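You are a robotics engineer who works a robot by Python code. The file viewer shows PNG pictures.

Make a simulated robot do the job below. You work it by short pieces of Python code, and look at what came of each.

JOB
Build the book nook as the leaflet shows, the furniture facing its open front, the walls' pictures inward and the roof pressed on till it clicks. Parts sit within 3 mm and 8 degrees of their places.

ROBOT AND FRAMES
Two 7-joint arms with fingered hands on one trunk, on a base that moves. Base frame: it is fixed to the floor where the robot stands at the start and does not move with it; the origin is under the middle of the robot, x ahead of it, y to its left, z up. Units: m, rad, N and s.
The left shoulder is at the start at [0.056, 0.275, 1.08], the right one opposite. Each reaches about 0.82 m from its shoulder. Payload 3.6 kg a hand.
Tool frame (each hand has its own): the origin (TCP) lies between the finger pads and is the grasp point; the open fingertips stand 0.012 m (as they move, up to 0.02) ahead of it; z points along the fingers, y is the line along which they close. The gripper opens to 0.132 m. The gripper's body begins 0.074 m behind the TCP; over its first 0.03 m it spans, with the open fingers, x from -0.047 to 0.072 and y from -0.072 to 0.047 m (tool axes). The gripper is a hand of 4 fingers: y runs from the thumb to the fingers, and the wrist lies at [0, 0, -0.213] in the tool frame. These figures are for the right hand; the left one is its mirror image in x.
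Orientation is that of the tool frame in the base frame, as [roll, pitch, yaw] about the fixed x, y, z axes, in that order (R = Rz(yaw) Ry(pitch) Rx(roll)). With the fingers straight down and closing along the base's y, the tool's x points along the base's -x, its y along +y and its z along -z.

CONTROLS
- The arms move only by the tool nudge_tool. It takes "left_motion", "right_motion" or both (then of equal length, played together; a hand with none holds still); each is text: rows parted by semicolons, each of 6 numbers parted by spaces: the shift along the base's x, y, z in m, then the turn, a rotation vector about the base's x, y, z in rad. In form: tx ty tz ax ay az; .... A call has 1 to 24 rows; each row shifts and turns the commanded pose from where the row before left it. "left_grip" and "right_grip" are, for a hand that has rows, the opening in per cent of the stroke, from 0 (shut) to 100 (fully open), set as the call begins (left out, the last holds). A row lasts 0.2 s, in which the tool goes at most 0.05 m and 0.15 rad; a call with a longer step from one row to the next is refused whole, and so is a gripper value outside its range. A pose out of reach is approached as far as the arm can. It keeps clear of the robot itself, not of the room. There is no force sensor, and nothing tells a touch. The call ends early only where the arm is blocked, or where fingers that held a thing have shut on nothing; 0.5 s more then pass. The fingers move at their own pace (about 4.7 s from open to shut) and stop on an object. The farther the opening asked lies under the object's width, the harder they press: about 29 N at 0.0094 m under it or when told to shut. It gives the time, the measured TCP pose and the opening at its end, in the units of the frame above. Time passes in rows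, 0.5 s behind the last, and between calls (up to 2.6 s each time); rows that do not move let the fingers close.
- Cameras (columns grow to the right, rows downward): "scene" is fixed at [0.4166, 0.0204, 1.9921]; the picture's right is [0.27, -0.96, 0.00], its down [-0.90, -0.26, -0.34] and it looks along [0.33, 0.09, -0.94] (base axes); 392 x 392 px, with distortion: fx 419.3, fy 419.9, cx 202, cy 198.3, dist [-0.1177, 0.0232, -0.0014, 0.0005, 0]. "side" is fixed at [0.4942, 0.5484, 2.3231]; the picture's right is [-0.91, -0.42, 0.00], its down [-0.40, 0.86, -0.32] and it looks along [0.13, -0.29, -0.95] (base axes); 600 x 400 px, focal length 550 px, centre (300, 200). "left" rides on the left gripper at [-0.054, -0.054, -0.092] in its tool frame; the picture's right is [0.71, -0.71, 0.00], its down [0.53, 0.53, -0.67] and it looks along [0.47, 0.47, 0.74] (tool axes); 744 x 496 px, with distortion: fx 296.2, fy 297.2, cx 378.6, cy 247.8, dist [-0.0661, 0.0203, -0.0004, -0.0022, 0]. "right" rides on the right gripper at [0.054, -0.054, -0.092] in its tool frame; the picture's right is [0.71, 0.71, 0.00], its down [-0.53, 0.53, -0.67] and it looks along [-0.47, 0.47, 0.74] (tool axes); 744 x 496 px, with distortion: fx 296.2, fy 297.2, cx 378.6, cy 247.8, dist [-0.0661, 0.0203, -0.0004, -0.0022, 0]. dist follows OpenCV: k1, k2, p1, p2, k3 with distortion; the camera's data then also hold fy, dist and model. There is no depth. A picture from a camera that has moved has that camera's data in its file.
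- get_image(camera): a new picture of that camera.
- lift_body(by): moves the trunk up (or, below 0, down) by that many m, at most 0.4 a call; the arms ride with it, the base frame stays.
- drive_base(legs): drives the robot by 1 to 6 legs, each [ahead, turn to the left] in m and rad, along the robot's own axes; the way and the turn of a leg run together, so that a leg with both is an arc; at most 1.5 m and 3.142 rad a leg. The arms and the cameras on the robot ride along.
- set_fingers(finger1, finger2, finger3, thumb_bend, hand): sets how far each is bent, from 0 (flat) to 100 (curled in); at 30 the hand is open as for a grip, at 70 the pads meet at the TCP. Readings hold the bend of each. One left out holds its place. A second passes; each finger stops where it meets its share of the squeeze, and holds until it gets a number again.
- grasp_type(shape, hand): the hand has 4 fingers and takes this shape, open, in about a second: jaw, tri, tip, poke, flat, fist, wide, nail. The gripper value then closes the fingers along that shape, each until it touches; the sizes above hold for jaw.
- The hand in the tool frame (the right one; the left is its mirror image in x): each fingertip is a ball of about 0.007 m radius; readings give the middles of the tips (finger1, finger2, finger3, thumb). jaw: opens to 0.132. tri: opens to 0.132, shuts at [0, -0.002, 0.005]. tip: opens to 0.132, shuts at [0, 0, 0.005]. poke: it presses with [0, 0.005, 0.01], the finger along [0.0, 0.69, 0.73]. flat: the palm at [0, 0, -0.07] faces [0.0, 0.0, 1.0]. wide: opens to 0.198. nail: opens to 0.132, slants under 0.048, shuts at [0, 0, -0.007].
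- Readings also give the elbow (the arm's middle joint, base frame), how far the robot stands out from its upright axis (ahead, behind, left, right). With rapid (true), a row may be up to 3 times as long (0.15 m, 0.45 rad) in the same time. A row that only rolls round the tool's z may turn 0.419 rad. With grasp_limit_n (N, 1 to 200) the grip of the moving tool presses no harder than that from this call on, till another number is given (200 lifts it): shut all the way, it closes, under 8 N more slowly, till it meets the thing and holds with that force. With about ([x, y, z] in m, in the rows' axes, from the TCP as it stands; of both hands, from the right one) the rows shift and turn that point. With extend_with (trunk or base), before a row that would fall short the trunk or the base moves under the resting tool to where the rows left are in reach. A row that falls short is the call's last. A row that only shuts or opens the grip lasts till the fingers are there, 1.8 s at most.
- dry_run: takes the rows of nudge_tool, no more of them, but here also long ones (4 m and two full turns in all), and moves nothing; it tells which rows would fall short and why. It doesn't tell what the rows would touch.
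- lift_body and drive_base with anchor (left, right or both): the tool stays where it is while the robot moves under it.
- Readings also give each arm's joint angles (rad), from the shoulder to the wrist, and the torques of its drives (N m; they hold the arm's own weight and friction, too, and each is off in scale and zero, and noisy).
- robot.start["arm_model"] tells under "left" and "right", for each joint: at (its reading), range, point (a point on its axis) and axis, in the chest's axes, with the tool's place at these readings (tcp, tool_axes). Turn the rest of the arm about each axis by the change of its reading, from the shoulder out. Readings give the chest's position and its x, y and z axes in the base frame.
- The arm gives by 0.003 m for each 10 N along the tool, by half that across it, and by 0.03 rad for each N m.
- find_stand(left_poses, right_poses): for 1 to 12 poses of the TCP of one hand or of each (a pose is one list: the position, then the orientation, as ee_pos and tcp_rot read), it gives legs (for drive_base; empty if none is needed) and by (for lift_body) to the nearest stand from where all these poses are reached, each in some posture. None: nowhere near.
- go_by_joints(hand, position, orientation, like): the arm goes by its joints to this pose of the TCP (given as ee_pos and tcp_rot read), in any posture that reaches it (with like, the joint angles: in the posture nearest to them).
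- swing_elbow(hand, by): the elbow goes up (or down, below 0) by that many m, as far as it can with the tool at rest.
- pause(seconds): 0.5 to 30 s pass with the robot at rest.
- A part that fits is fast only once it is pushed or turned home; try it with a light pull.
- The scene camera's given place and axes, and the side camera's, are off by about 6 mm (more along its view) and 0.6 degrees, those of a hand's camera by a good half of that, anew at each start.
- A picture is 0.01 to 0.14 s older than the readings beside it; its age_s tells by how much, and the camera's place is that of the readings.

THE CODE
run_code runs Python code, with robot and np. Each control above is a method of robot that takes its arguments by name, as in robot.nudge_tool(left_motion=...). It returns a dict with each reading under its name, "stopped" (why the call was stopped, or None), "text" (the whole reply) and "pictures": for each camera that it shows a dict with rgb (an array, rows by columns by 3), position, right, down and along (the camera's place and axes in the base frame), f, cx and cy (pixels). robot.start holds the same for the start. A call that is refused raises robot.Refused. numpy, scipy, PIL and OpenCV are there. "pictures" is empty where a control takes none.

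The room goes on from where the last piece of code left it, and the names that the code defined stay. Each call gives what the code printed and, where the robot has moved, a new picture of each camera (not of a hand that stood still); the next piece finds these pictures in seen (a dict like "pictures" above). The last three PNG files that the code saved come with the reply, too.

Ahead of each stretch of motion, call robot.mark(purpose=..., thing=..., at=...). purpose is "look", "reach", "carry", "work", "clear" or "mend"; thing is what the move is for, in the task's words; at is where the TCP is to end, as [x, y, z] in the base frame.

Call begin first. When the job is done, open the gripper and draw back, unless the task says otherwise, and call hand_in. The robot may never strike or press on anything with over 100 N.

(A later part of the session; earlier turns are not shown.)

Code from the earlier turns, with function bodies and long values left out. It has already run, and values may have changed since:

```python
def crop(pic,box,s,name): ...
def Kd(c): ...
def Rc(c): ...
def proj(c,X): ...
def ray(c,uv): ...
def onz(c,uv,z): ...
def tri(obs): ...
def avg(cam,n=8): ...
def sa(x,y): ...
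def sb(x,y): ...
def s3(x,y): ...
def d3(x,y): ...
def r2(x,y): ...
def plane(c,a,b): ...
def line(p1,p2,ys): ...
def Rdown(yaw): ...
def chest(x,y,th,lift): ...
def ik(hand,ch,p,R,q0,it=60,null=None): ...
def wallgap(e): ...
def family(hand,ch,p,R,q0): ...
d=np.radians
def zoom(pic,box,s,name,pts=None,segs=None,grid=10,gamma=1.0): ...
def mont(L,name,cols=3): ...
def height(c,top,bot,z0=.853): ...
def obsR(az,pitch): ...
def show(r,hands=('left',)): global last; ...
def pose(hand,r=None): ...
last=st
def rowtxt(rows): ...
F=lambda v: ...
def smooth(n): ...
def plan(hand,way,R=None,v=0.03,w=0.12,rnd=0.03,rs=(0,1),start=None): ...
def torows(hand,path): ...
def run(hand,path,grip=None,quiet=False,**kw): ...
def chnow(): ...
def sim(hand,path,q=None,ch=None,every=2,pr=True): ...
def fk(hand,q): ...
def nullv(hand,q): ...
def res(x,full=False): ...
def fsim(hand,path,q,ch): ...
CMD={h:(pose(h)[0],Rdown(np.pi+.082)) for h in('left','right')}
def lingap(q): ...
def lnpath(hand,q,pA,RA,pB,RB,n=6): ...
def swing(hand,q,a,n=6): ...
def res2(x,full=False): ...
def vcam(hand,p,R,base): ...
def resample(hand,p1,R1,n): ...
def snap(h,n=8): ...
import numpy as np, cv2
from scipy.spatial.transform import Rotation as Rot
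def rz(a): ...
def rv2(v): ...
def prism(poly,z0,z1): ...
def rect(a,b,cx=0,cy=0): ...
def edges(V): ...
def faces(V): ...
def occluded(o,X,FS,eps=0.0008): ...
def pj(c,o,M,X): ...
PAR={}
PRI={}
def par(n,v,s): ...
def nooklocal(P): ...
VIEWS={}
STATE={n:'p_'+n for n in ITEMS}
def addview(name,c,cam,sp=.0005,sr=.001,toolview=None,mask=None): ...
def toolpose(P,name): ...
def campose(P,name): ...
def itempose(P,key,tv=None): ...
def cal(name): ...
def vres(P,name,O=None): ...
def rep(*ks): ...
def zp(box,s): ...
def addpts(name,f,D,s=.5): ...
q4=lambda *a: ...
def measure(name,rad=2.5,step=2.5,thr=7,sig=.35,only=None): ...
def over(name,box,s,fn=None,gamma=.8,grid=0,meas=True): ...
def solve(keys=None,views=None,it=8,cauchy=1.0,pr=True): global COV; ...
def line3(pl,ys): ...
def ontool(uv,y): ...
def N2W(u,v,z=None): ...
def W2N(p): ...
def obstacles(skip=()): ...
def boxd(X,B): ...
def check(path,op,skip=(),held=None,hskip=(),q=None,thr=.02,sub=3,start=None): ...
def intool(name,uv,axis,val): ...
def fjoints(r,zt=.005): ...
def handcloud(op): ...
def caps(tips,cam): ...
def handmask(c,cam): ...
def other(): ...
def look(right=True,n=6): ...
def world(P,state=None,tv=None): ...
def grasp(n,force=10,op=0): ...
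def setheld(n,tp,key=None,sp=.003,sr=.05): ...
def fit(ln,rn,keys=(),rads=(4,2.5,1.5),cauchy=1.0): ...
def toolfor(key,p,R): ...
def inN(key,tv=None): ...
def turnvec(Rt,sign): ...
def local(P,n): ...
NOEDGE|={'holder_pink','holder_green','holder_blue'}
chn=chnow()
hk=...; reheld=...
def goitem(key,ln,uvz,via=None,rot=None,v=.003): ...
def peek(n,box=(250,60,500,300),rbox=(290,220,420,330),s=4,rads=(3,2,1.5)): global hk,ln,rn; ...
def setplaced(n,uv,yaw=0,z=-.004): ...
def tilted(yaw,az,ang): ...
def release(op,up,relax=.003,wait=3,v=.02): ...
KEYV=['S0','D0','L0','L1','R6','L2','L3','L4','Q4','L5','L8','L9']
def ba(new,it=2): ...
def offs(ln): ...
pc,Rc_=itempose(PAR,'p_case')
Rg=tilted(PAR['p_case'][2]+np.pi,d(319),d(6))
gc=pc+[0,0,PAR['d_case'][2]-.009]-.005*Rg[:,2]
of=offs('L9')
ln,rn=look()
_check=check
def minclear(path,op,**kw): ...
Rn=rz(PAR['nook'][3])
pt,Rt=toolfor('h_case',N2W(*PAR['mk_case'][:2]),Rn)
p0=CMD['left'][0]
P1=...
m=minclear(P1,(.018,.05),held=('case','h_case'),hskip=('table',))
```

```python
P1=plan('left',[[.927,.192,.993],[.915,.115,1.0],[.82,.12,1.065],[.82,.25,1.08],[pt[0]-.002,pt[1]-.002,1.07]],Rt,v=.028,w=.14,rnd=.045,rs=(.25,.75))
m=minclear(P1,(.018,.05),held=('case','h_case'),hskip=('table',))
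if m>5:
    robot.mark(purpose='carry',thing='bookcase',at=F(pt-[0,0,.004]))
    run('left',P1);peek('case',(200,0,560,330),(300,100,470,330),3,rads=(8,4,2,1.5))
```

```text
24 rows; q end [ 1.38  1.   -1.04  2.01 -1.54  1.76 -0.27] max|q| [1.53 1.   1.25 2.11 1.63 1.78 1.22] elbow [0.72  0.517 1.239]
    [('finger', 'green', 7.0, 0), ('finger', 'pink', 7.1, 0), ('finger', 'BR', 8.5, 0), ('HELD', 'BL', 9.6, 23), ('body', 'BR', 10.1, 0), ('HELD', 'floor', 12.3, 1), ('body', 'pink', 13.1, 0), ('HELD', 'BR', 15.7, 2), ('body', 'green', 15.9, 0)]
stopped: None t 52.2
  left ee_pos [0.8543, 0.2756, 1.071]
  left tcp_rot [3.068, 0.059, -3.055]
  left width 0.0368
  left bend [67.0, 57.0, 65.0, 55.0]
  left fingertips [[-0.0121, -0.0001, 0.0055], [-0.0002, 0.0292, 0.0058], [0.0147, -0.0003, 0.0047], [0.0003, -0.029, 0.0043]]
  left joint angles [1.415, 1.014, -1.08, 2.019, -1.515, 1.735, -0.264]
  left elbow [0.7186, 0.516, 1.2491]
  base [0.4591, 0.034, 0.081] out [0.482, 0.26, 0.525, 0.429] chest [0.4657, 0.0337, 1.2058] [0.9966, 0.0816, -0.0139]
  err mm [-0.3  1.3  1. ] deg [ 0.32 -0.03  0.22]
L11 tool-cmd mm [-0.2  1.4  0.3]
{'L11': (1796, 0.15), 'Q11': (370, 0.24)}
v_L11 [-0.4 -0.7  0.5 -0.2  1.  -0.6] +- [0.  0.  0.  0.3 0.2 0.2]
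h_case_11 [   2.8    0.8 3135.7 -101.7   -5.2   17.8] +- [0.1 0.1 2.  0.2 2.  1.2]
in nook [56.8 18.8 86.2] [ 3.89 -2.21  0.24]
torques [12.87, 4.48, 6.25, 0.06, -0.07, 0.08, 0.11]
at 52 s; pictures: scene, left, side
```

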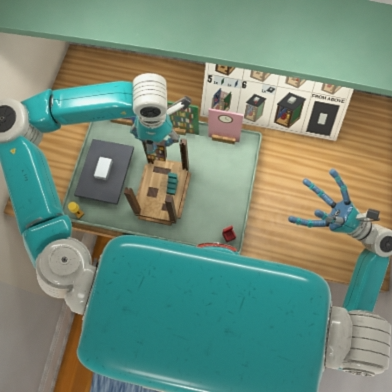

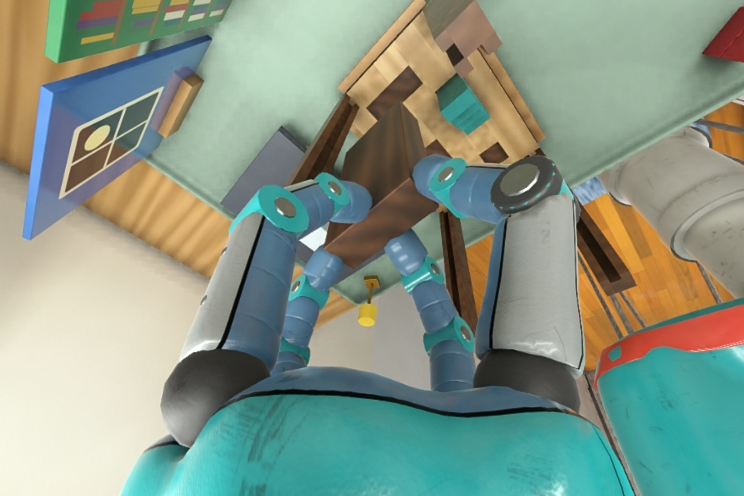

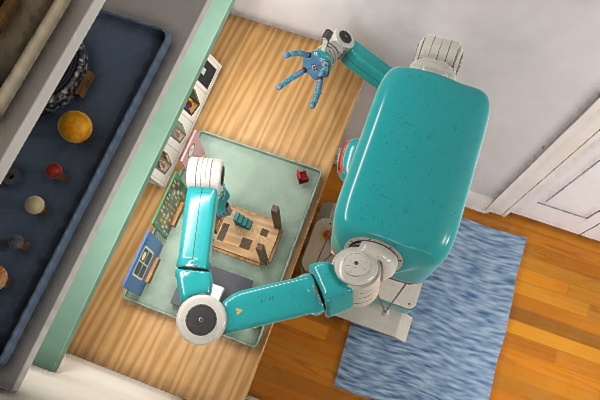

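```python
over(ln,(270,50,500,300),4,'c1.png');over(rn,(320,100,450,300),6,'c2.png');
```

```text
at 52 s; pictures: c1.png, c2.png
```

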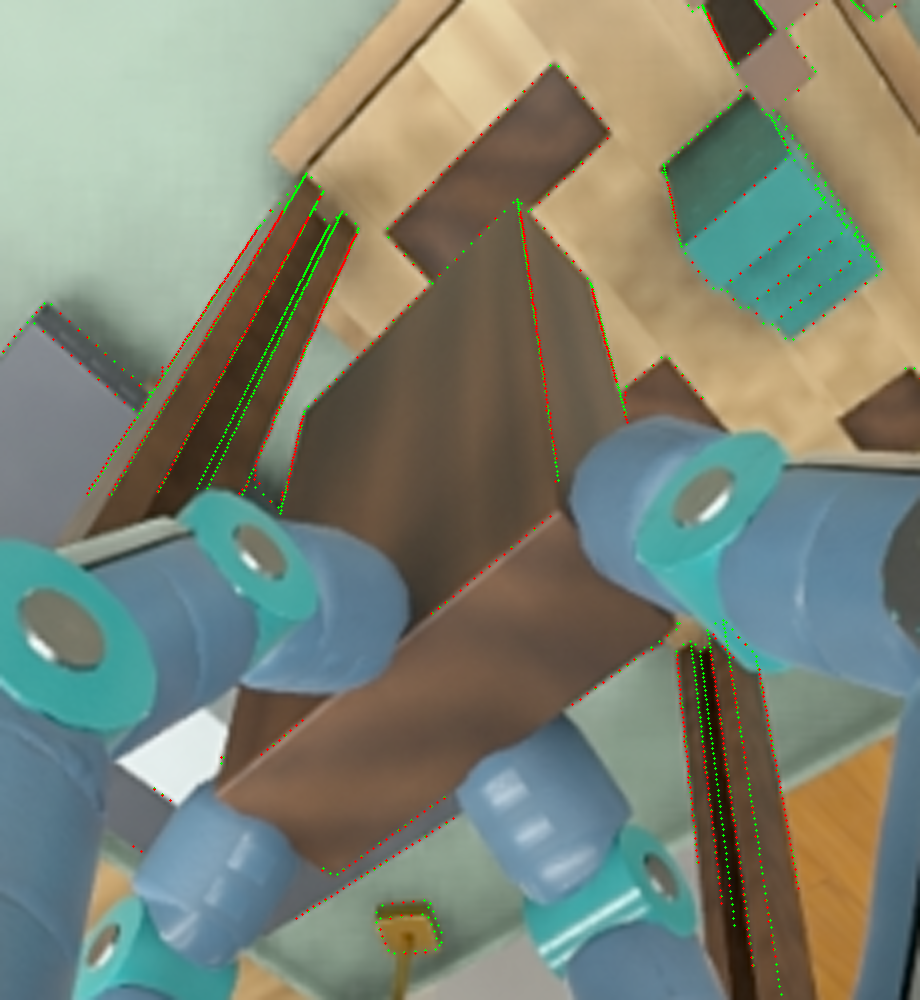

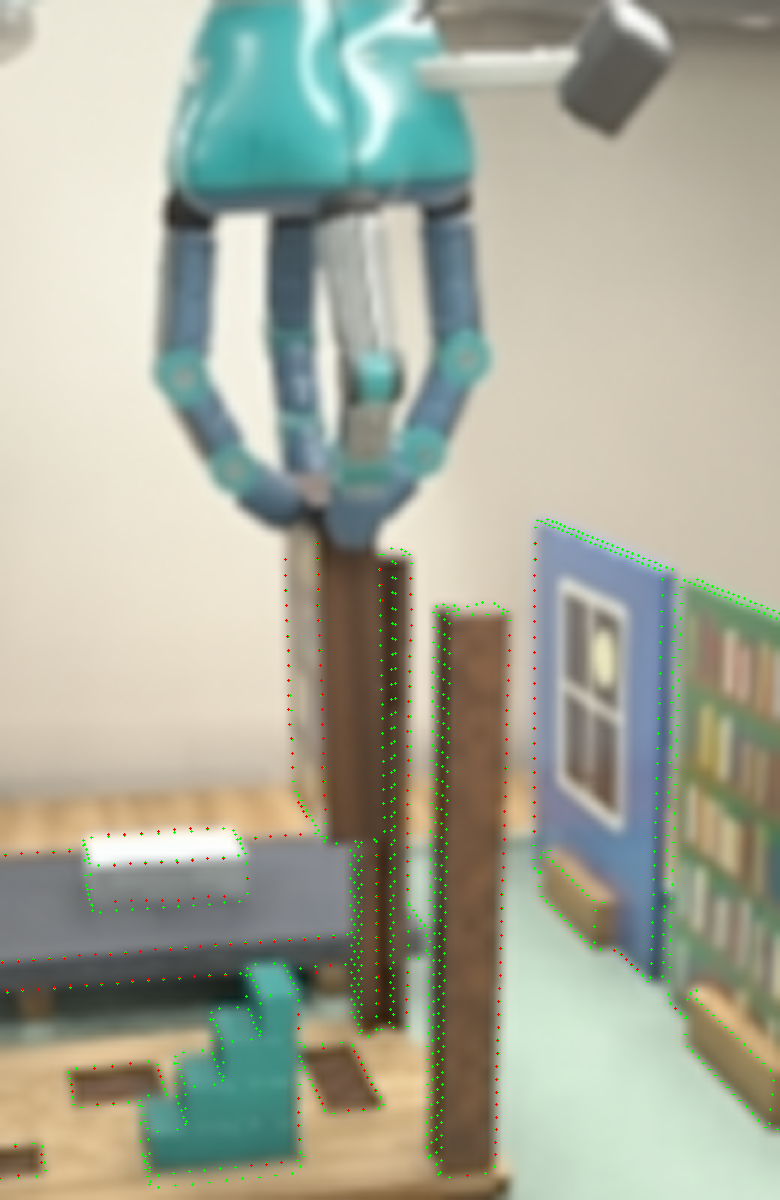

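```python
u,v=PAR['mk_case'][:2];rot=-np.radians(inN(hk,ln)[1])
tgt=goitem(hk,ln,[u,v,.0025],rot=rot,v=1)[-1];p0,R0c=CMD['left'];rvv=Rot.from_matrix(tgt[1]@R0c.T).as_rotvec()
path=[(p0+(tgt[0]-p0)*[a,a,b],rv2(rvv*a)@R0c) for a,b in((.35,.2),(.75,.52),(1,.8),(1,.95),(1,1))]
m=minclear(path,(.018,.05),held=('case',hk),hskip=('floor',))
if m>3:
    run('left',path);peek('case',(270,50,500,300),(320,160,450,320),3,rads=(5,3,2,1.5))
    over(ln,(270,50,500,300),4,'c1.png');over(rn,(320,160,450,320),6,'c2.png');
```

```text
5 rows; q end [ 1.24  1.   -1.14  2.   -1.65  1.57 -0.34] max|q| [1.37 1.02 1.14 2.01 1.65 1.69 0.34] elbow [0.71  0.528 1.201]
    [('HELD', 'BL', 3.9, 0), ('finger', 'BL', 4.4, 2), ('finger', 'BR', 4.7, 2), ('HELD', 'stairs3', 14.8, 4), ('body', 'BL', 16.7, 4), ('HELD', 'table', 17.1, 4)]
stopped: None t 53.7
  left ee_pos [0.8582, 0.2772, 0.9878]
  left tcp_rot [3.139, 0.024, -3.058]
  left width 0.0365
  left bend [67.0, 57.0, 66.0, 55.0]
  left fingertips [[-0.0121, -0.0001, 0.0055], [-0.0002, 0.0292, 0.0058], [0.0147, -0.0009, 0.0052], [-0.0007, -0.0292, 0.0041]]
  left joint angles [1.237, 1.004, -1.138, 2.004, -1.655, 1.573, -0.33]
  left elbow [0.7077, 0.5296, 1.2015]
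  base [0.4591, 0.034, 0.081] out [0.49, 0.26, 0.535, 0.429] chest [0.4657, 0.0337, 1.2058] [0.9966, 0.0816, -0.0139]
  err mm [0.9 0.6 1.3] deg [ 0.16 -0.26  0.12]
L12 tool-cmd mm [1.  1.6 0.7]
{'L12': (2186, 0.09), 'Q12': (299, 0.22)}
v_L12 [-0.6 -0.7 -0.3 -0.9 -0.5 -0.5] +- [0.  0.  0.  0.2 0.2 0.1]
h_case_12 [   3.1    0.8 3134.  -102.2   -5.9   17.2] +- [0.1 0.1 2.1 0.3 2.5 1.4]
in nook [57.2 13.8  1.5] [-0.24 -0.41 -0.22]
torques [12.22, 4.5, 6.28, 0.42, -0.07, -0.1, -0.02]
at 54 s; pictures: scene, left, side, a.png, c1.png, c2.png
```

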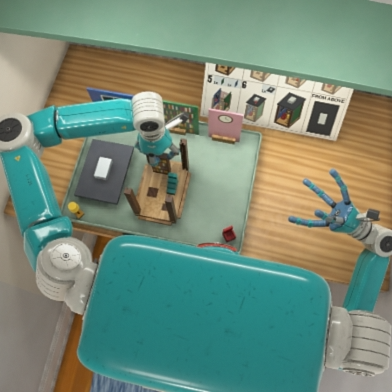

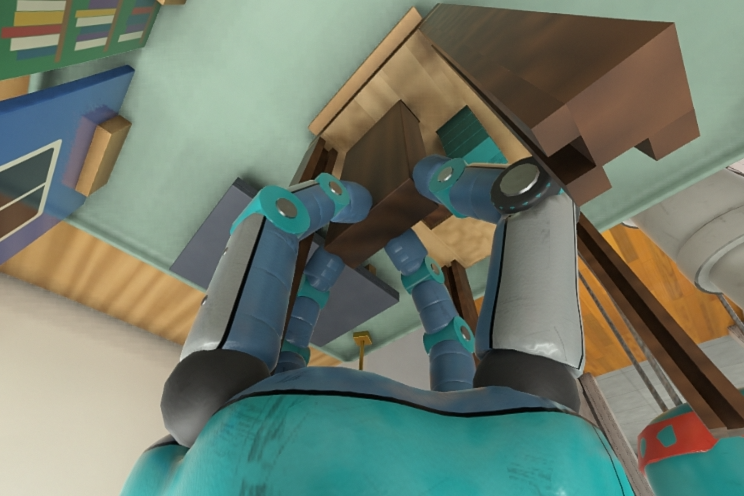

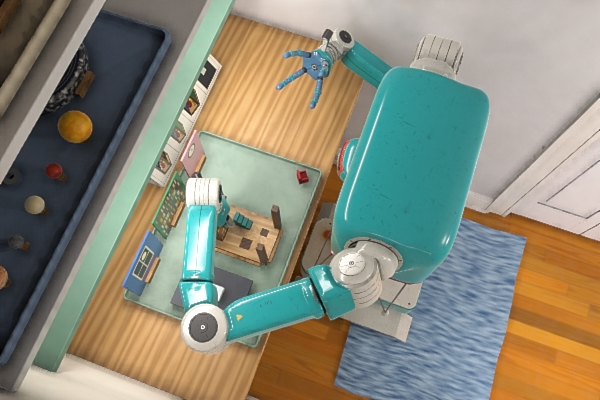

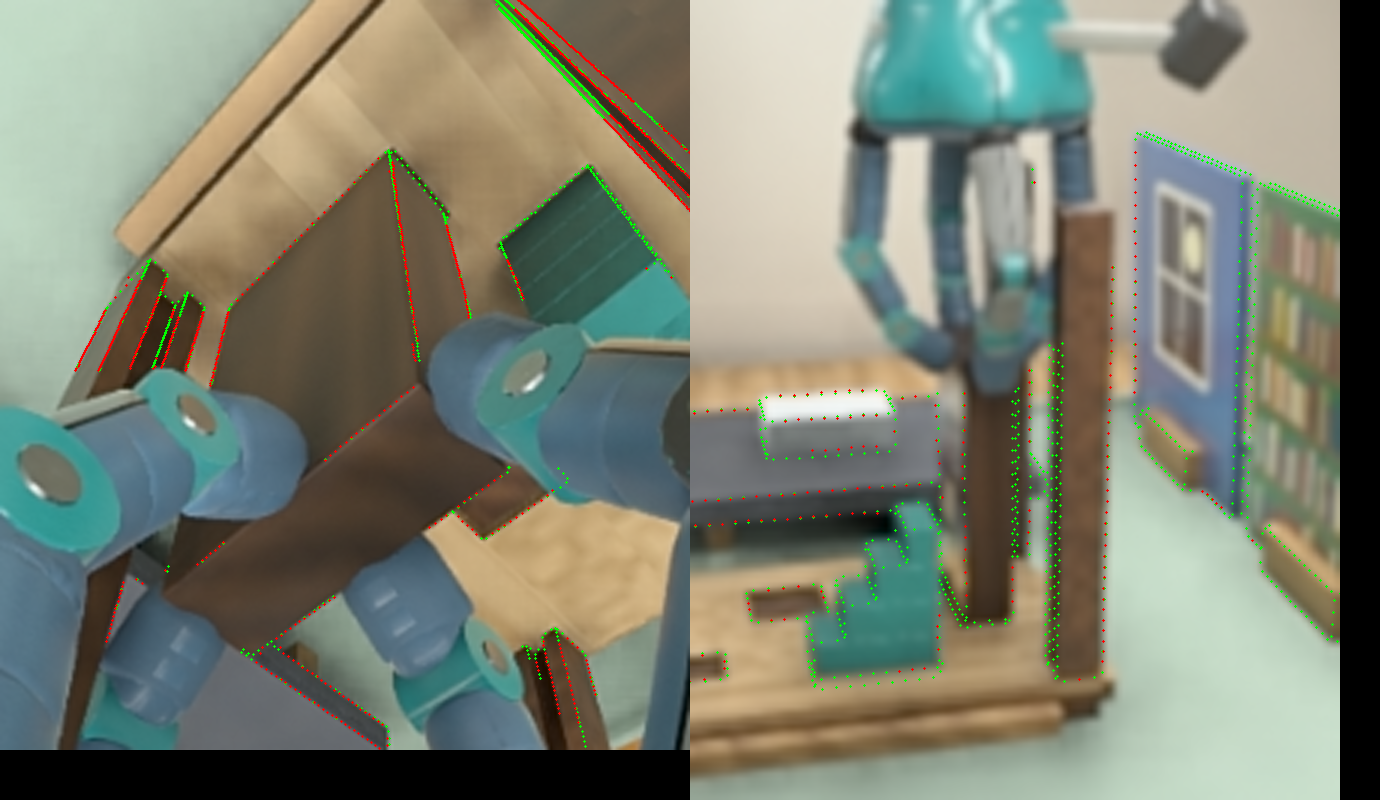

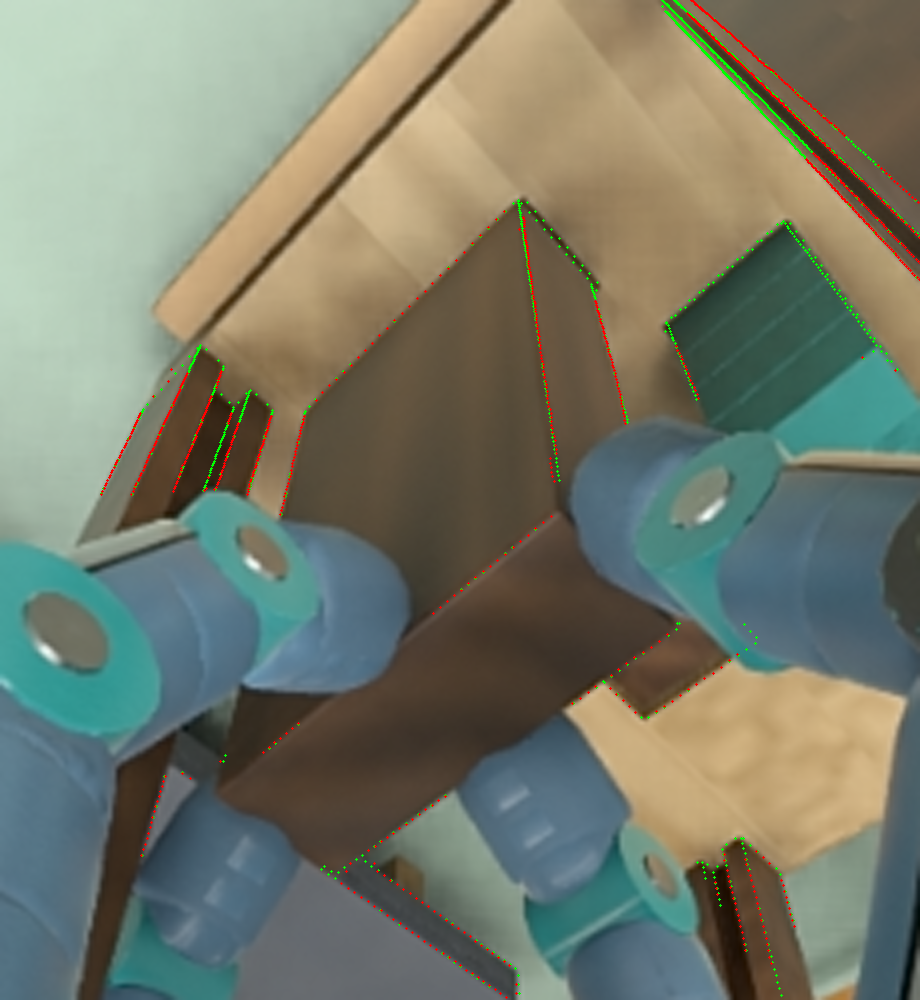

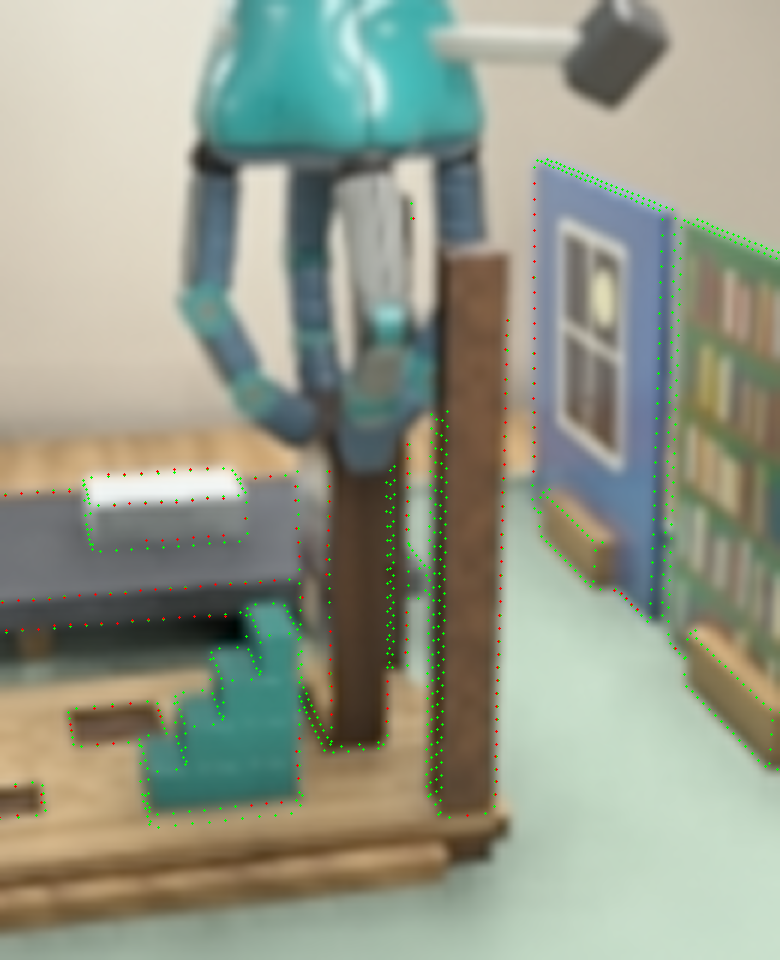

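```python
P=goitem(hk,ln,[u,v,-.0025],via=.0015,v=.002);P=P[:1]+P
run('left',P);peek('case',(270,50,500,300),(320,160,450,320),4)
```

```text
stopped: None t 55.0
  left ee_pos [0.8555, 0.2773, 0.9826]
  left tcp_rot [3.139, 0.023, -3.058]
  left width 0.0366
  left bend [67.0, 57.0, 65.0, 55.0]
  left fingertips [[-0.0121, -0.0001, 0.0055], [-0.0002, 0.0292, 0.0058], [0.0147, -0.0009, 0.0052], [-0.0007, -0.0292, 0.0041]]
  left joint angles [1.229, 1.004, -1.141, 2.012, -1.663, 1.567, -0.323]
  left elbow [0.7074, 0.5297, 1.2007]
  base [0.4591, 0.034, 0.081] out [0.487, 0.26, 0.536, 0.429] chest [0.4657, 0.0338, 1.2058] [0.9966, 0.0816, -0.0139]
  err mm [-0.3  0.6  0.1] deg [ 0.16 -0.2   0.12]
L13 tool-cmd mm [-0.2  1.5 -0.5]
{'L13': (2116, 0.08), 'Q13': (308, 0.24)}
v_L13 [-0.5 -0.9  0.6 -1.  -0.5  0.6] +- [0.  0.  0.  0.2 0.2 0.1]
h_case_13 [   2.4    0.8 3133.2 -102.1   -5.9   11.5] +- [0.2 0.2 2.5 0.3 2.7 2.7]
in nook [55.3 13.8 -2.6] [-0.24 -0.72 -0.27]
torques [12.06, 4.84, 6.26, 0.99, 0.01, -0.01, 0.05]
at 55 s; pictures: scene, left, side, a.png
```

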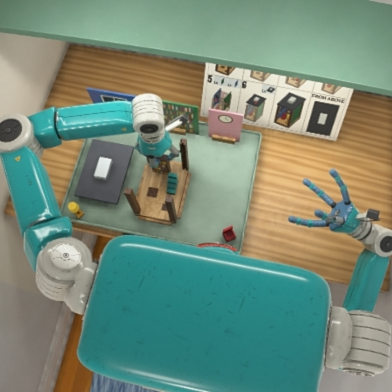

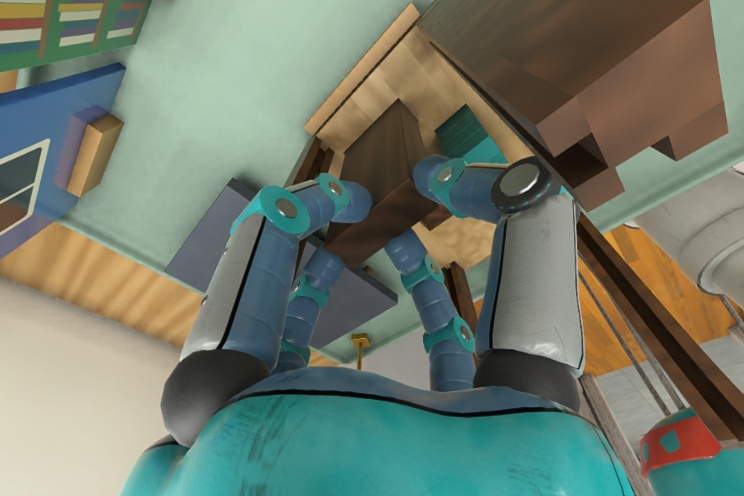

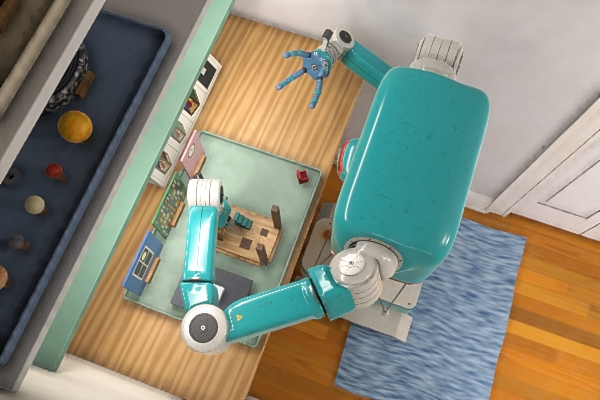

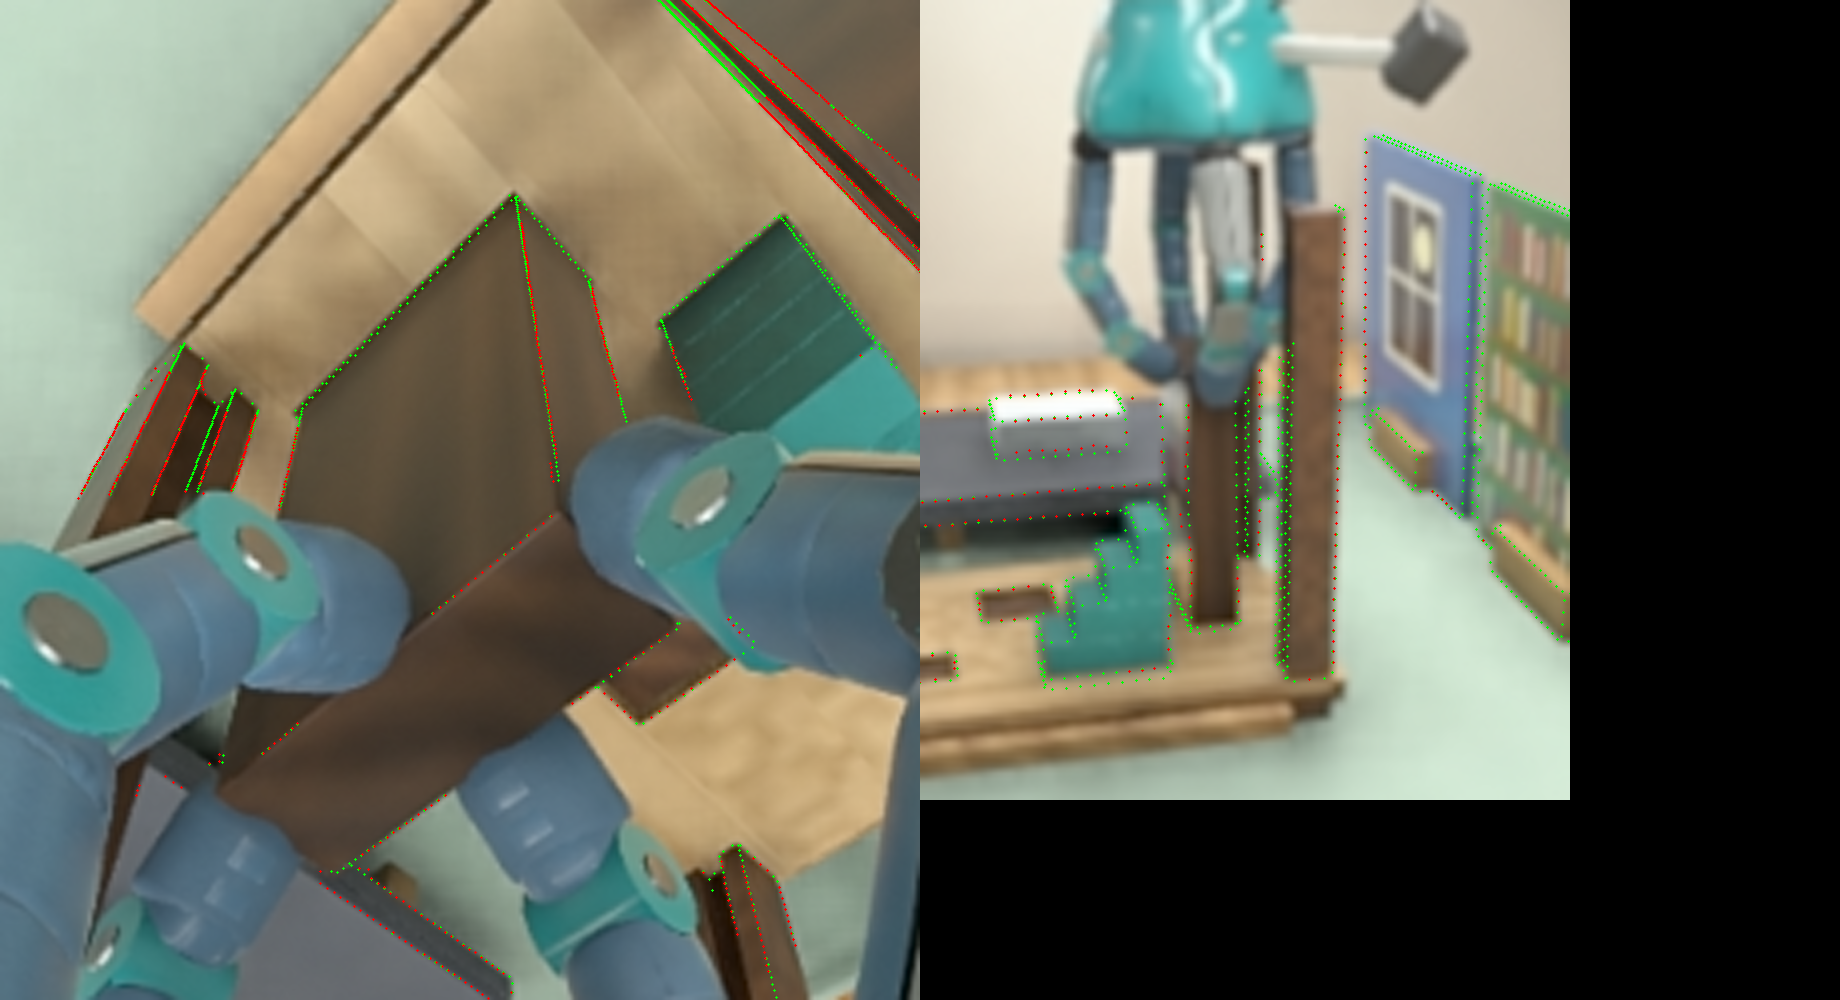

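```python
robot.mark(purpose='work',thing='bookcase',at=F(CMD['left'][0]-[0,0,.004]))
run('left',plan('left',[CMD['left'][0]+[.0008,0,-.004]],v=.002))
hk=reheld('case');ln,rn=look();fit(ln,rn,[hk],(3,2,1.5));z=inN(hk,ln);print(z)
if z[0][2]<-3:
    setplaced('case',PAR['mk_case'][:2]);up=CMD['left'][0]+[-.001,0,.03]
    robot.mark(purpose='clear',thing='bookcase',at=F(up))
    release(45,up,relax=.002,wait=4,v=.015)
    ln,rn=look();fit(ln,rn,['n_case'],(3,2,1.5));mont([over(ln,(250,20,520,300),3.5),over(rn,(320,160,450,320),6)],'a.png',2)
cS,cD=cal('S0'),cal('D0')
print('wall',W2N(onz(cS,[s3(14,635),s3(210,132)],.863)),W2N(onz(cD,[d3(168,883),d3(425,1000)],.863)))
print(PAR['d_lamp'],PAR['p_lamp'])
print('lamp top',tri([(cS,(71.5,205.3)),(cD,(252.3,321.4)),(cal('L0'),(72.8,58.4))]))
mont([over('L0',(40,20,160,90),6),over('L11',(340,265,400,335),7),over('R6',(270,215,310,265),10)],'b.png',2)
```

```text
stopped: None t 56.3
  left ee_pos [0.8563, 0.2765, 0.9804]
  left tcp_rot [3.137, 0.024, -3.058]
  left width 0.0368
  left bend [67.0, 57.0, 66.0, 55.0]
  left fingertips [[-0.0121, -0.0001, 0.0055], [-0.0002, 0.0292, 0.0058], [0.0147, -0.0009, 0.0052], [-0.0007, -0.0292, 0.0041]]
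  left joint angles [1.227, 0.998, -1.145, 2.007, -1.669, 1.564, -0.325]
  left elbow [0.7076, 0.5257, 1.197]
  base [0.4591, 0.034, 0.081] out [0.488, 0.26, 0.535, 0.429] chest [0.4655, 0.0336, 1.2058] [0.9966, 0.0816, -0.0138]
  err mm [-0.3 -0.2  1.9] deg [ 0.27 -0.25  0.12]
L14 tool-cmd mm [-0.   0.9  2. ]
{'L14': (1926, 0.11), 'Q14': (303, 0.24)}
v_L14 [-0.6 -0.7 -0.2 -1.3 -0.1 -0.9] +- [0.  0.  0.  0.2 0.2 0.1]
h_case_14 [   2.9    0.1 3132.6 -101.8    1.9   16.7] +- [0.2 0.2 2.5 0.3 2.8 2.8]
(array([55.7, 14.1, -4.6]), array([ 0.24, -0.47, -0.3 ]))
stopped: None t 58.1
  left ee_pos [0.8559, 0.2769, 1.0094]
  left tcp_rot [3.139, 0.024, -3.058]
  left width 0.0588
  left bend [52.0, 52.0, 52.0, 52.0]
  left fingertips [[-0.0364, -0.0001, 0.006], [-0.0001, 0.0353, 0.0046], [0.0361, 0.0004, 0.0047], [0.0007, -0.037, 0.0043]]
  left joint angles [1.271, 1.018, -1.108, 2.019, -1.606, 1.606, -0.319]
  left elbow [0.7067, 0.5308, 1.2129]
  base [0.4591, 0.034, 0.081] out [0.487, 0.26, 0.537, 0.429] chest [0.4657, 0.0337, 1.2058] [0.9966, 0.0816, -0.0139]
  err mm [0.3 0.2 0.9] deg [ 0.16 -0.26  0.12]
L15 tool-cmd mm [0.2 0.9 0. ]
{'L15': (1917, 0.11), 'Q15': (314, 0.24)}
v_L15 [-1.1 -0.4  0.5 -0.9 -0.  -0.8] +- [0.  0.  0.  0.2 0.2 0.2]
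n_case [55.7 14.5 -2.1 -4.2  8.   3. ] +- [0.2 0.2 2.4 0.2 2.1 2.1]
wall [[-0.153   0.4372 -0.0202]
 [ 0.4566  0.4384 -0.0202]] [[ 0.314   0.445  -0.0202]
 [ 0.0187  0.458  -0.0202]]
[0.0201 0.0068 0.012  0.056  0.075 ] [0.6691 0.463  1.1256 0.     0.     0.    ]
lamp top (array([0.6698, 0.4633, 0.9403]), [array([ 0.3, -0. ]), array([0. , 0.1]), array([-0.3,  0.4])])
at 58 s; pictures: scene, left, side, a.png, b.png
```

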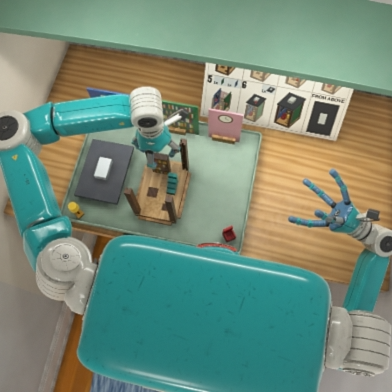

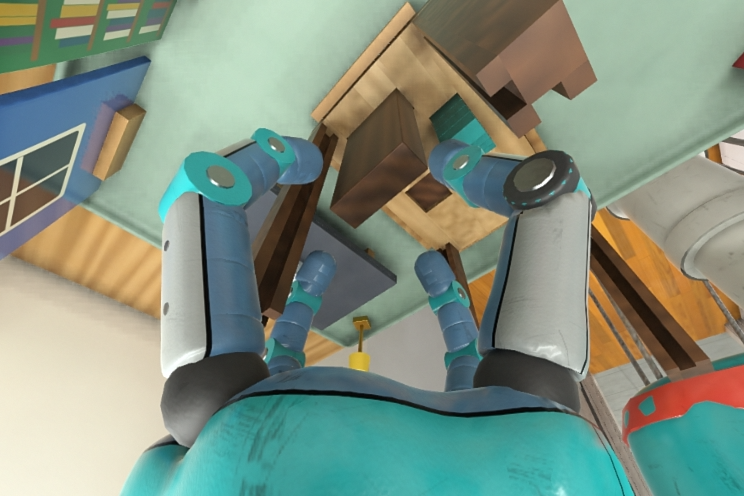

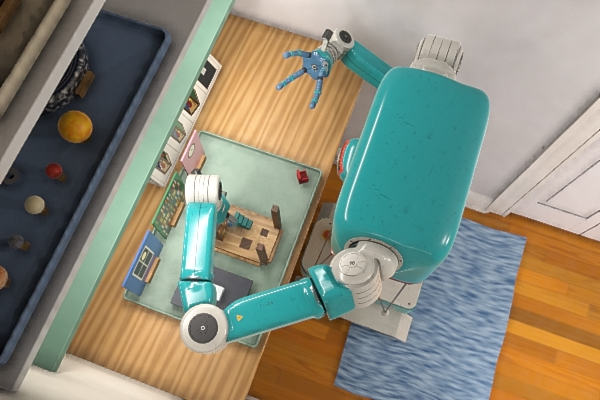

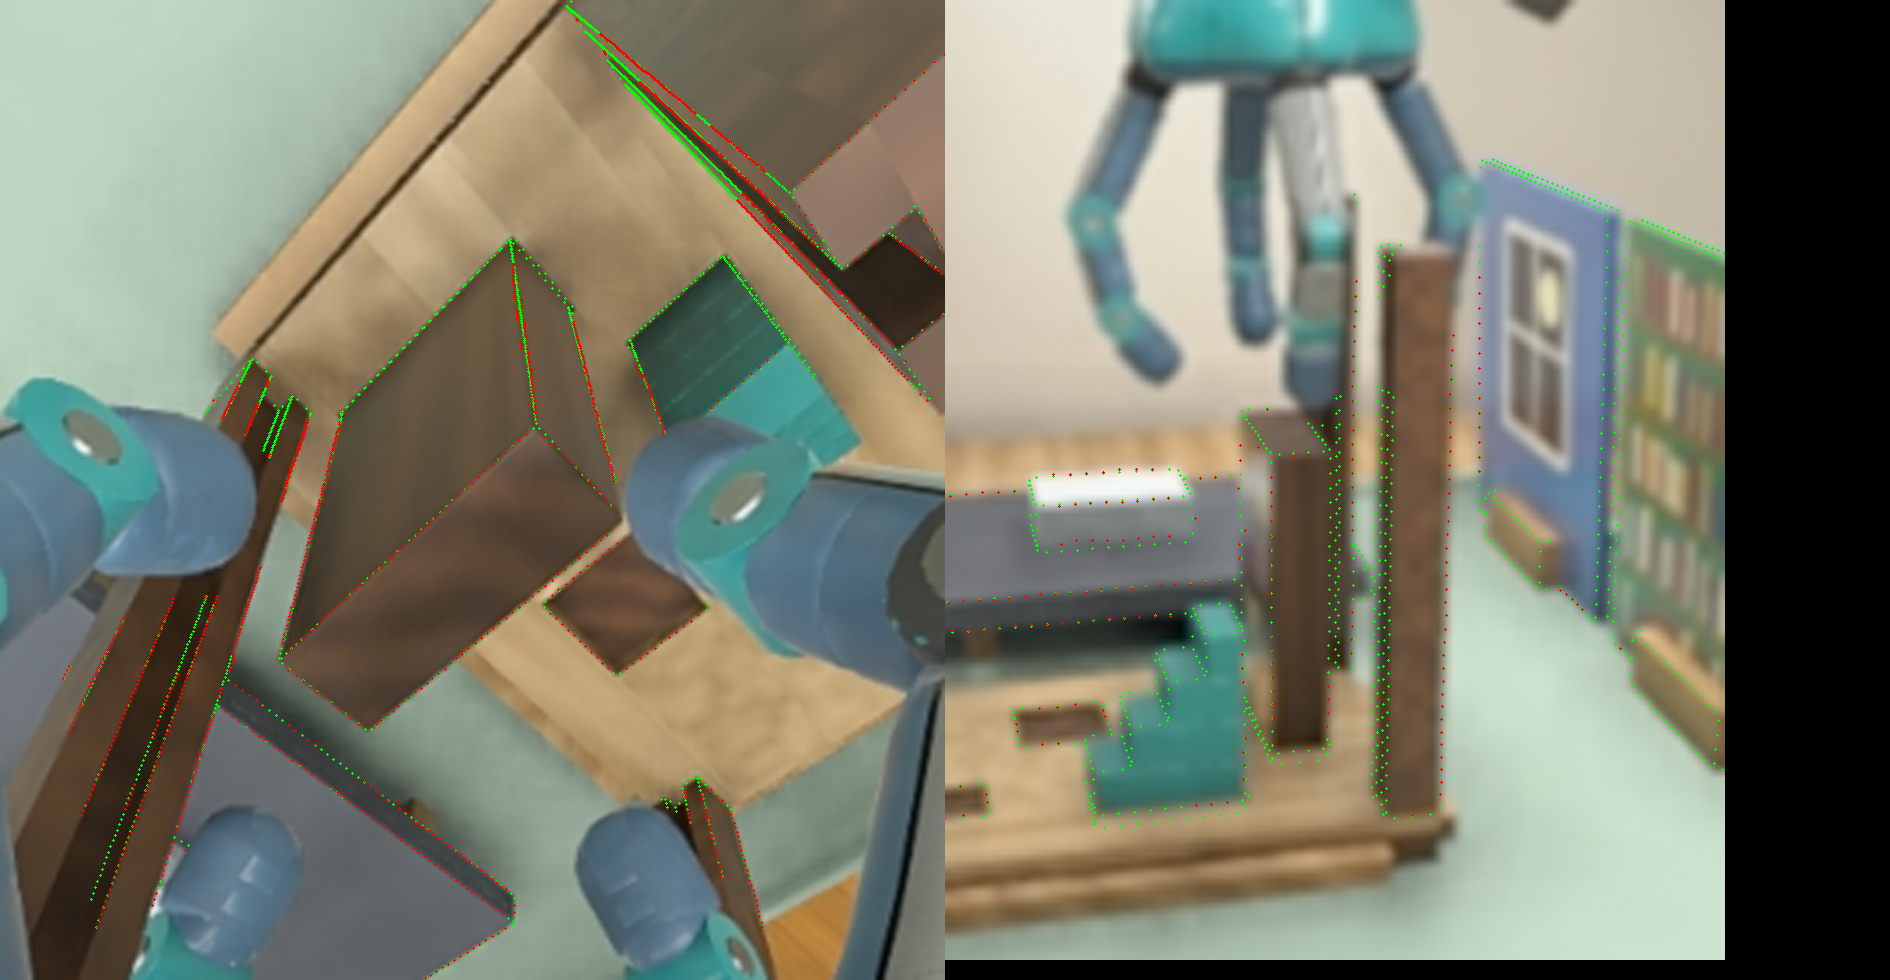

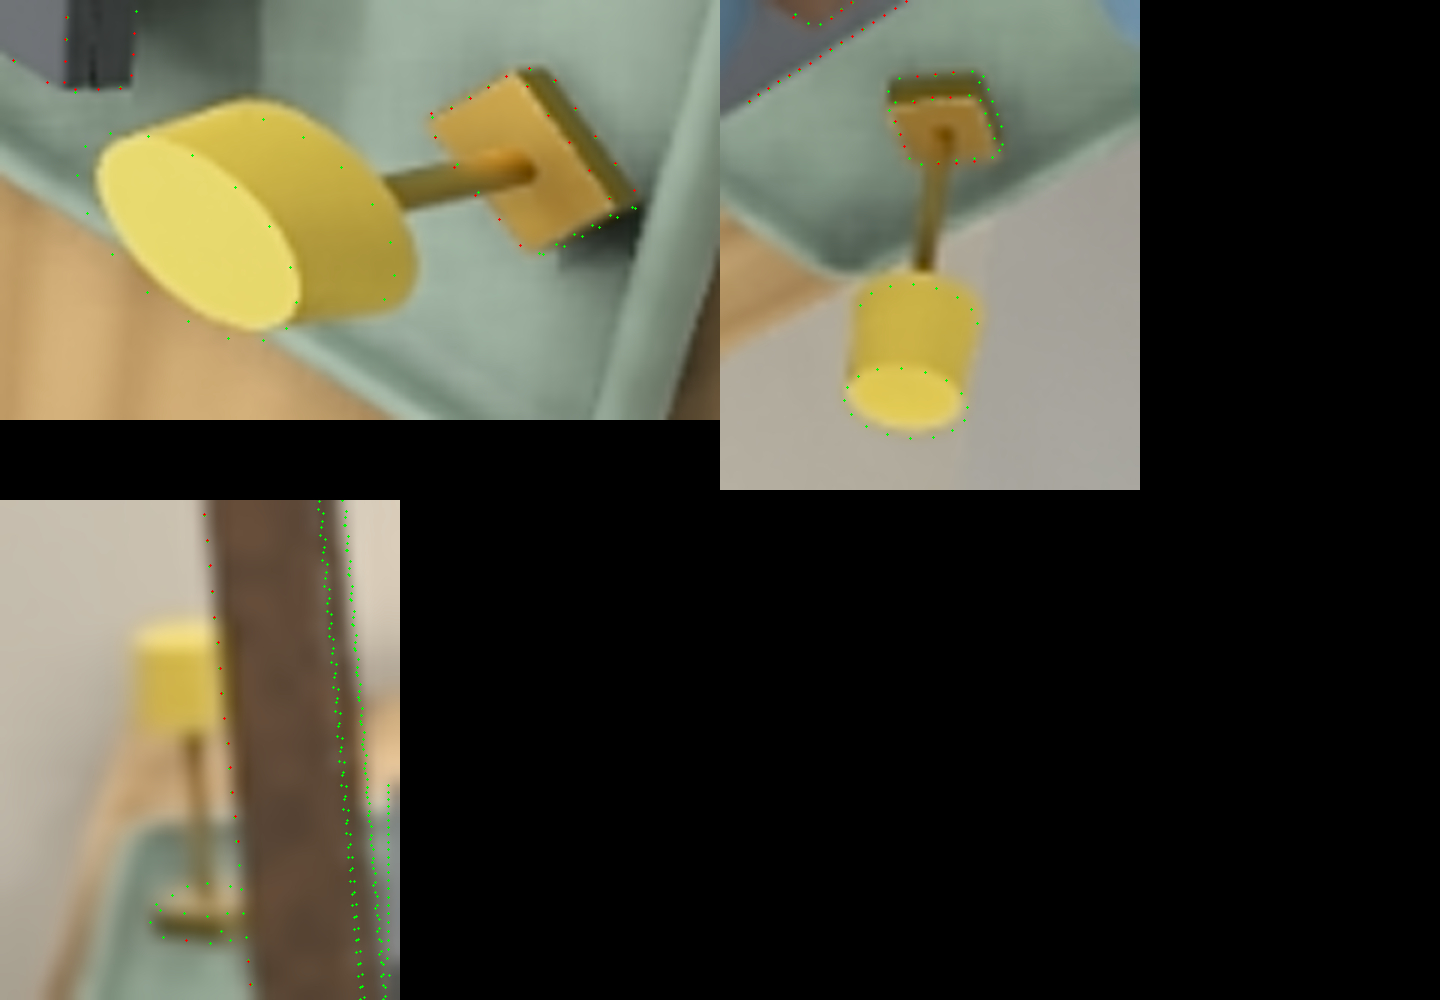

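```python
par('d_lamp',[.02,.005,.0115,.051,.073],.002);NOEDGE.discard('lampshade')
_l2=local
def local(P,n):
    O=_l2(P,n)
    if n=='lamp':
        a,t,r,z0,z1=P['d_lamp'];an=np.arange(6)*np.pi/3;O['lampstem']=prism(np.c_[.0022*np.cos(an),.0022*np.sin(an)],t,z0)
    return O
NOEDGE.add('lampstem')
ba(['L0','L11','L15']);rep('d_lamp','p_lamp','nook','cam_left')
def lampgrasp(tilt=22):
    pl,Rl=itempose(PAR,'p_lamp');az=PAR['p_lamp'][2]-np.pi/2
    Rg=tilted(az+np.pi,az,d(tilt));return pl+[0,0,.0605]-.005*Rg[:,2],Rg
gl,Rg=lampgrasp();p0=CMD['left'][0];hov=gl-.035*Rg[:,2]+[0,0,.005]
P1=plan('left',[p0+[-.012,0,.075],[.74,.42,1.06],hov],Rg,v=.028,w=.1,rnd=.05,rs=(.25,.9))
sim('left',P1,every=3);q1=check(P1,.048,thr=.05)
for a in(.4,.8):
    qs=swing('left',np.array(last['left_joint angles']),a)[-1];print(a,qs.round(2),(chn[0]@fk('left',qs)[2][3]+chn[1]));check(P1+plan('left',[gl],start=P1[-1]),.048,q=qs,thr=.05)
sv=dict(STATE);setheld('lamp',(gl,Rg))
pt,Rt=toolfor('h_lamp',N2W(*PAR['mk_lamp'][:2])-[0,0,.004],rz(PAR['nook'][3]+np.pi/2));print(pt)
s0=(pt+[.012,0,.1],Rt);check(plan('left',[pt+[0,0,.015],pt],start=s0),(.048,.036),held=('lamp','h_lamp'),q=q1,start=s0)
STATE.update(sv)
```

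```text
{'S0': (374, 0.25), 'D0': (415, 0.27), 'L0': (78, 0.31), 'L1': (898, 0.16), 'R6': (600, 0.28), 'L2': (1039, 0.19), 'L3': (721, 0.19), 'L4': (1643, 0.1), 'Q4': (441, 0.27), 'L5': (1639, 0.08), 'L8': (2171, 0.06), 'L9': (1459, 0.13), 'L11': (1794, 0.1), 'L15': (1938, 0.08)}
d_lamp [20.1  6.8 11.2 50.6 73.3] +- [0.2 0.2 0.1 0.4 0.3]
p_lamp [ 669.7  463.2 1119.9    0.     0.     0. ] +- [ 0.5  0.5 11.6  0.   0.   0. ]
nook [801.4 258.8 883.2  77.6] +- [0.2 0.2 0.5 1.2]
cam_left [ 2.2  0.9 -1.3  2.2  1.3 -3.7] +- [0.2 0.2 0.4 0.4 0.4 1.2]
0 [0.854 0.277 1.02 ] [ 1.28  1.02 -1.1   2.01 -1.58  1.62 -0.33] el [0.709 0.529 1.217] gap 0.094 wr [0.85  0.276 1.232]
3 [0.827 0.299 1.079] [ 1.35  1.15 -1.    2.1  -1.42  1.7  -0.33] el [0.686 0.55  1.25 ] gap 0.071 wr [0.824 0.299 1.292]
6 [0.779 0.367 1.069] [ 1.24  1.35 -0.98  2.16 -1.31  1.75 -0.66] el [0.632 0.587 1.255] gap 0.030 wr [0.806 0.358 1.28 ]
9 [0.729 0.425 1.04 ] [ 1.11  1.51 -1.    2.22 -1.32  1.77 -0.99] el [0.582 0.609 1.257] gap 0.005 wr [0.785 0.402 1.244]
12 [0.689 0.453 0.979] [ 0.95  1.56 -1.09  2.29 -1.46  1.7  -1.14] el [0.561 0.617 1.242] gap -0.005 wr [0.761 0.418 1.177]
13 [0.683 0.457 0.97 ] [ 0.93  1.57 -1.1   2.3  -1.49  1.67 -1.15] el [0.555 0.618 1.242] gap -0.007 wr [0.755 0.422 1.168]
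14 rows; q end [ 0.93  1.57 -1.1   2.3  -1.49  1.67 -1.15] max|q| [1.36 1.57 1.1  2.3  1.58 1.77 1.15] elbow [0.555 0.618 1.242]
    [('elbow', 'wallL', -12.4, 13), ('finger', 'BL', 6.9, 0), ('finger', 'BR', 7.6, 0), ('forearm', 'wallL', 19.8, 13), ('finger', 'case', 21.6, 0), ('finger', 'lampshade', 24.2, 13), ('camera', 'FL', 30.9, 13), ('body', 'BL', 42.3, 0), ('finger', 'FL', 44.7, 7), ('body', 'BR', 45.2, 0), ('finger', 'lampstem', 46.1, 13)]
0.4 [ 1.09  0.91 -0.86  2.01 -1.71  1.81 -0.34] [0.7092 0.5219 1.1573]
16 rows; q end [ 0.52  1.46 -0.75  2.28 -1.64  1.76 -1.17] max|q| [1.17 1.47 0.85 2.28 1.69 1.96 1.17] elbow [0.536 0.622 1.183]
    [('elbow', 'wallL', -18.2, 15), ('finger', 'BL', 6.9, 0), ('finger', 'BR', 7.6, 0), ('finger', 'lampshade', 8.7, 15), ('forearm', 'wallL', 13.9, 15), ('finger', 'lampstem', 19.3, 15), ('finger', 'case', 21.6, 0), ('finger', 'roof', 22.1, 15), ('camera', 'FL', 30.9, 13), ('finger', 'lamp', 38.6, 15), ('finger', 'table', 41.4, 15), ('body', 'BL', 42.3, 0), ('finger', 'FL', 44.7, 7), ('body', 'BR', 45.2, 0)]
0.8 [ 0.94  0.76 -0.63  2.   -1.84  2.02 -0.38] [0.7079 0.4995 1.103 ]
16 rows; q end [ 0.45  1.43 -0.66  2.28 -1.66  1.81 -1.17] max|q| [1.09 1.43 0.66 2.28 1.8  2.01 1.17] elbow [0.532 0.622 1.169]
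    [('elbow', 'wallL', -17.7, 15), ('finger', 'BL', 6.9, 0), ('finger', 'BR', 7.6, 0), ('finger', 'lampshade', 8.7, 15), ('forearm', 'wallL', 14.4, 15), ('finger', 'lampstem', 19.3, 15), ('finger', 'case', 21.6, 0), ('finger', 'roof', 22.1, 15), ('camera', 'FL', 30.9, 13), ('finger', 'lamp', 38.6, 15), ('finger', 'table', 41.4, 15), ('body', 'BL', 42.3, 0), ('finger', 'FL', 44.7, 7), ('body', 'BR', 45.2, 0)]
[0.7552 0.2331 0.9443]
5 rows; q end [ 1.12  0.86 -1.17  2.01 -1.43  1.65 -0.22] max|q| [1.27 0.9  1.17 2.03 1.43 1.76 0.22] elbow [0.72  0.505 1.151]
    [('HELD', 'floor', -4.0, 4), ('body', 'FR', 10.6, 4), ('HELD', 'table', 11.5, 4), ('finger', 'FR', 11.5, 2), ('finger', 'stairs3', 12.4, 4), ('camera', 'BR', 12.7, 3), ('elbow', 'wallL', 14.0, 0), ('finger', 'stairs2', 14.4, 4), ('HELD', 'FR', 14.7, 4)]
at 58 s; pictures: none, as the robot has not moved
```

```python
gl,Rg=lampgrasp(20);hov=gl-.035*Rg[:,2]+[0,0,.005]
P1=plan('left',[p0+[-.012,0,.075],[.74,.42,1.06],hov],Rg,v=.028,w=.1,rnd=.05,rs=(.25,.9))
for a in(-.8,-1.1,-1.4):
    qs=swing('left',np.array(last['left_joint angles']),a)[-1];print(a,qs.round(2),(chn[0]@fk('left',qs)[2][3]+chn[1]));check(P1+plan('left',[gl],start=P1[-1]),.048,q=qs,thr=.07,skip=('B','F','case','lamp','roof','table','stairs'))
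```

```text
-0.8 [ 1.69  1.08 -1.65  2.02 -1.43  1.25 -0.34] [0.7079 0.5151 1.3084]
16 rows; q end [ 1.41  1.6  -1.83  2.32 -1.58  1.35 -1.16] max|q| [1.8  1.63 1.83 2.32 1.58 1.53 1.18] elbow [0.566 0.609 1.284]
    [('elbow', 'wallL', -2.4, 15), ('forearm', 'wallL', 28.4, 15), ('wrist', 'shelf', 53.3, 1)]
-1.1 [ 1.85  1.06 -1.85  2.02 -1.35  1.12 -0.36] [0.7069 0.4999 1.3414]
16 rows; q end [ 1.61  1.57 -2.07  2.31 -1.57  1.27 -1.16] max|q| [1.97 1.61 2.07 2.32 1.57 1.46 1.19] elbow [0.576 0.602 1.302]
    [('elbow', 'wallL', 5.6, 15), ('forearm', 'wallL', 35.9, 15), ('wrist', 'shelf', 52.8, 1)]
-1.4 [ 2.    1.01 -2.04  2.02 -1.27  0.98 -0.41] [0.7056 0.4793 1.3726]
16 rows; q end [ 1.8   1.53 -2.3   2.3  -1.54  1.18 -1.16] max|q| [2.13 1.56 2.3  2.31 1.54 1.38 1.21] elbow [0.588 0.592 1.322]
    [('elbow', 'wallL', 16.1, 13), ('forearm', 'wallL', 46.0, 14), ('wrist', 'shelf', 52.3, 1)]
at 58 s; pictures: none, as the robot has not moved
```

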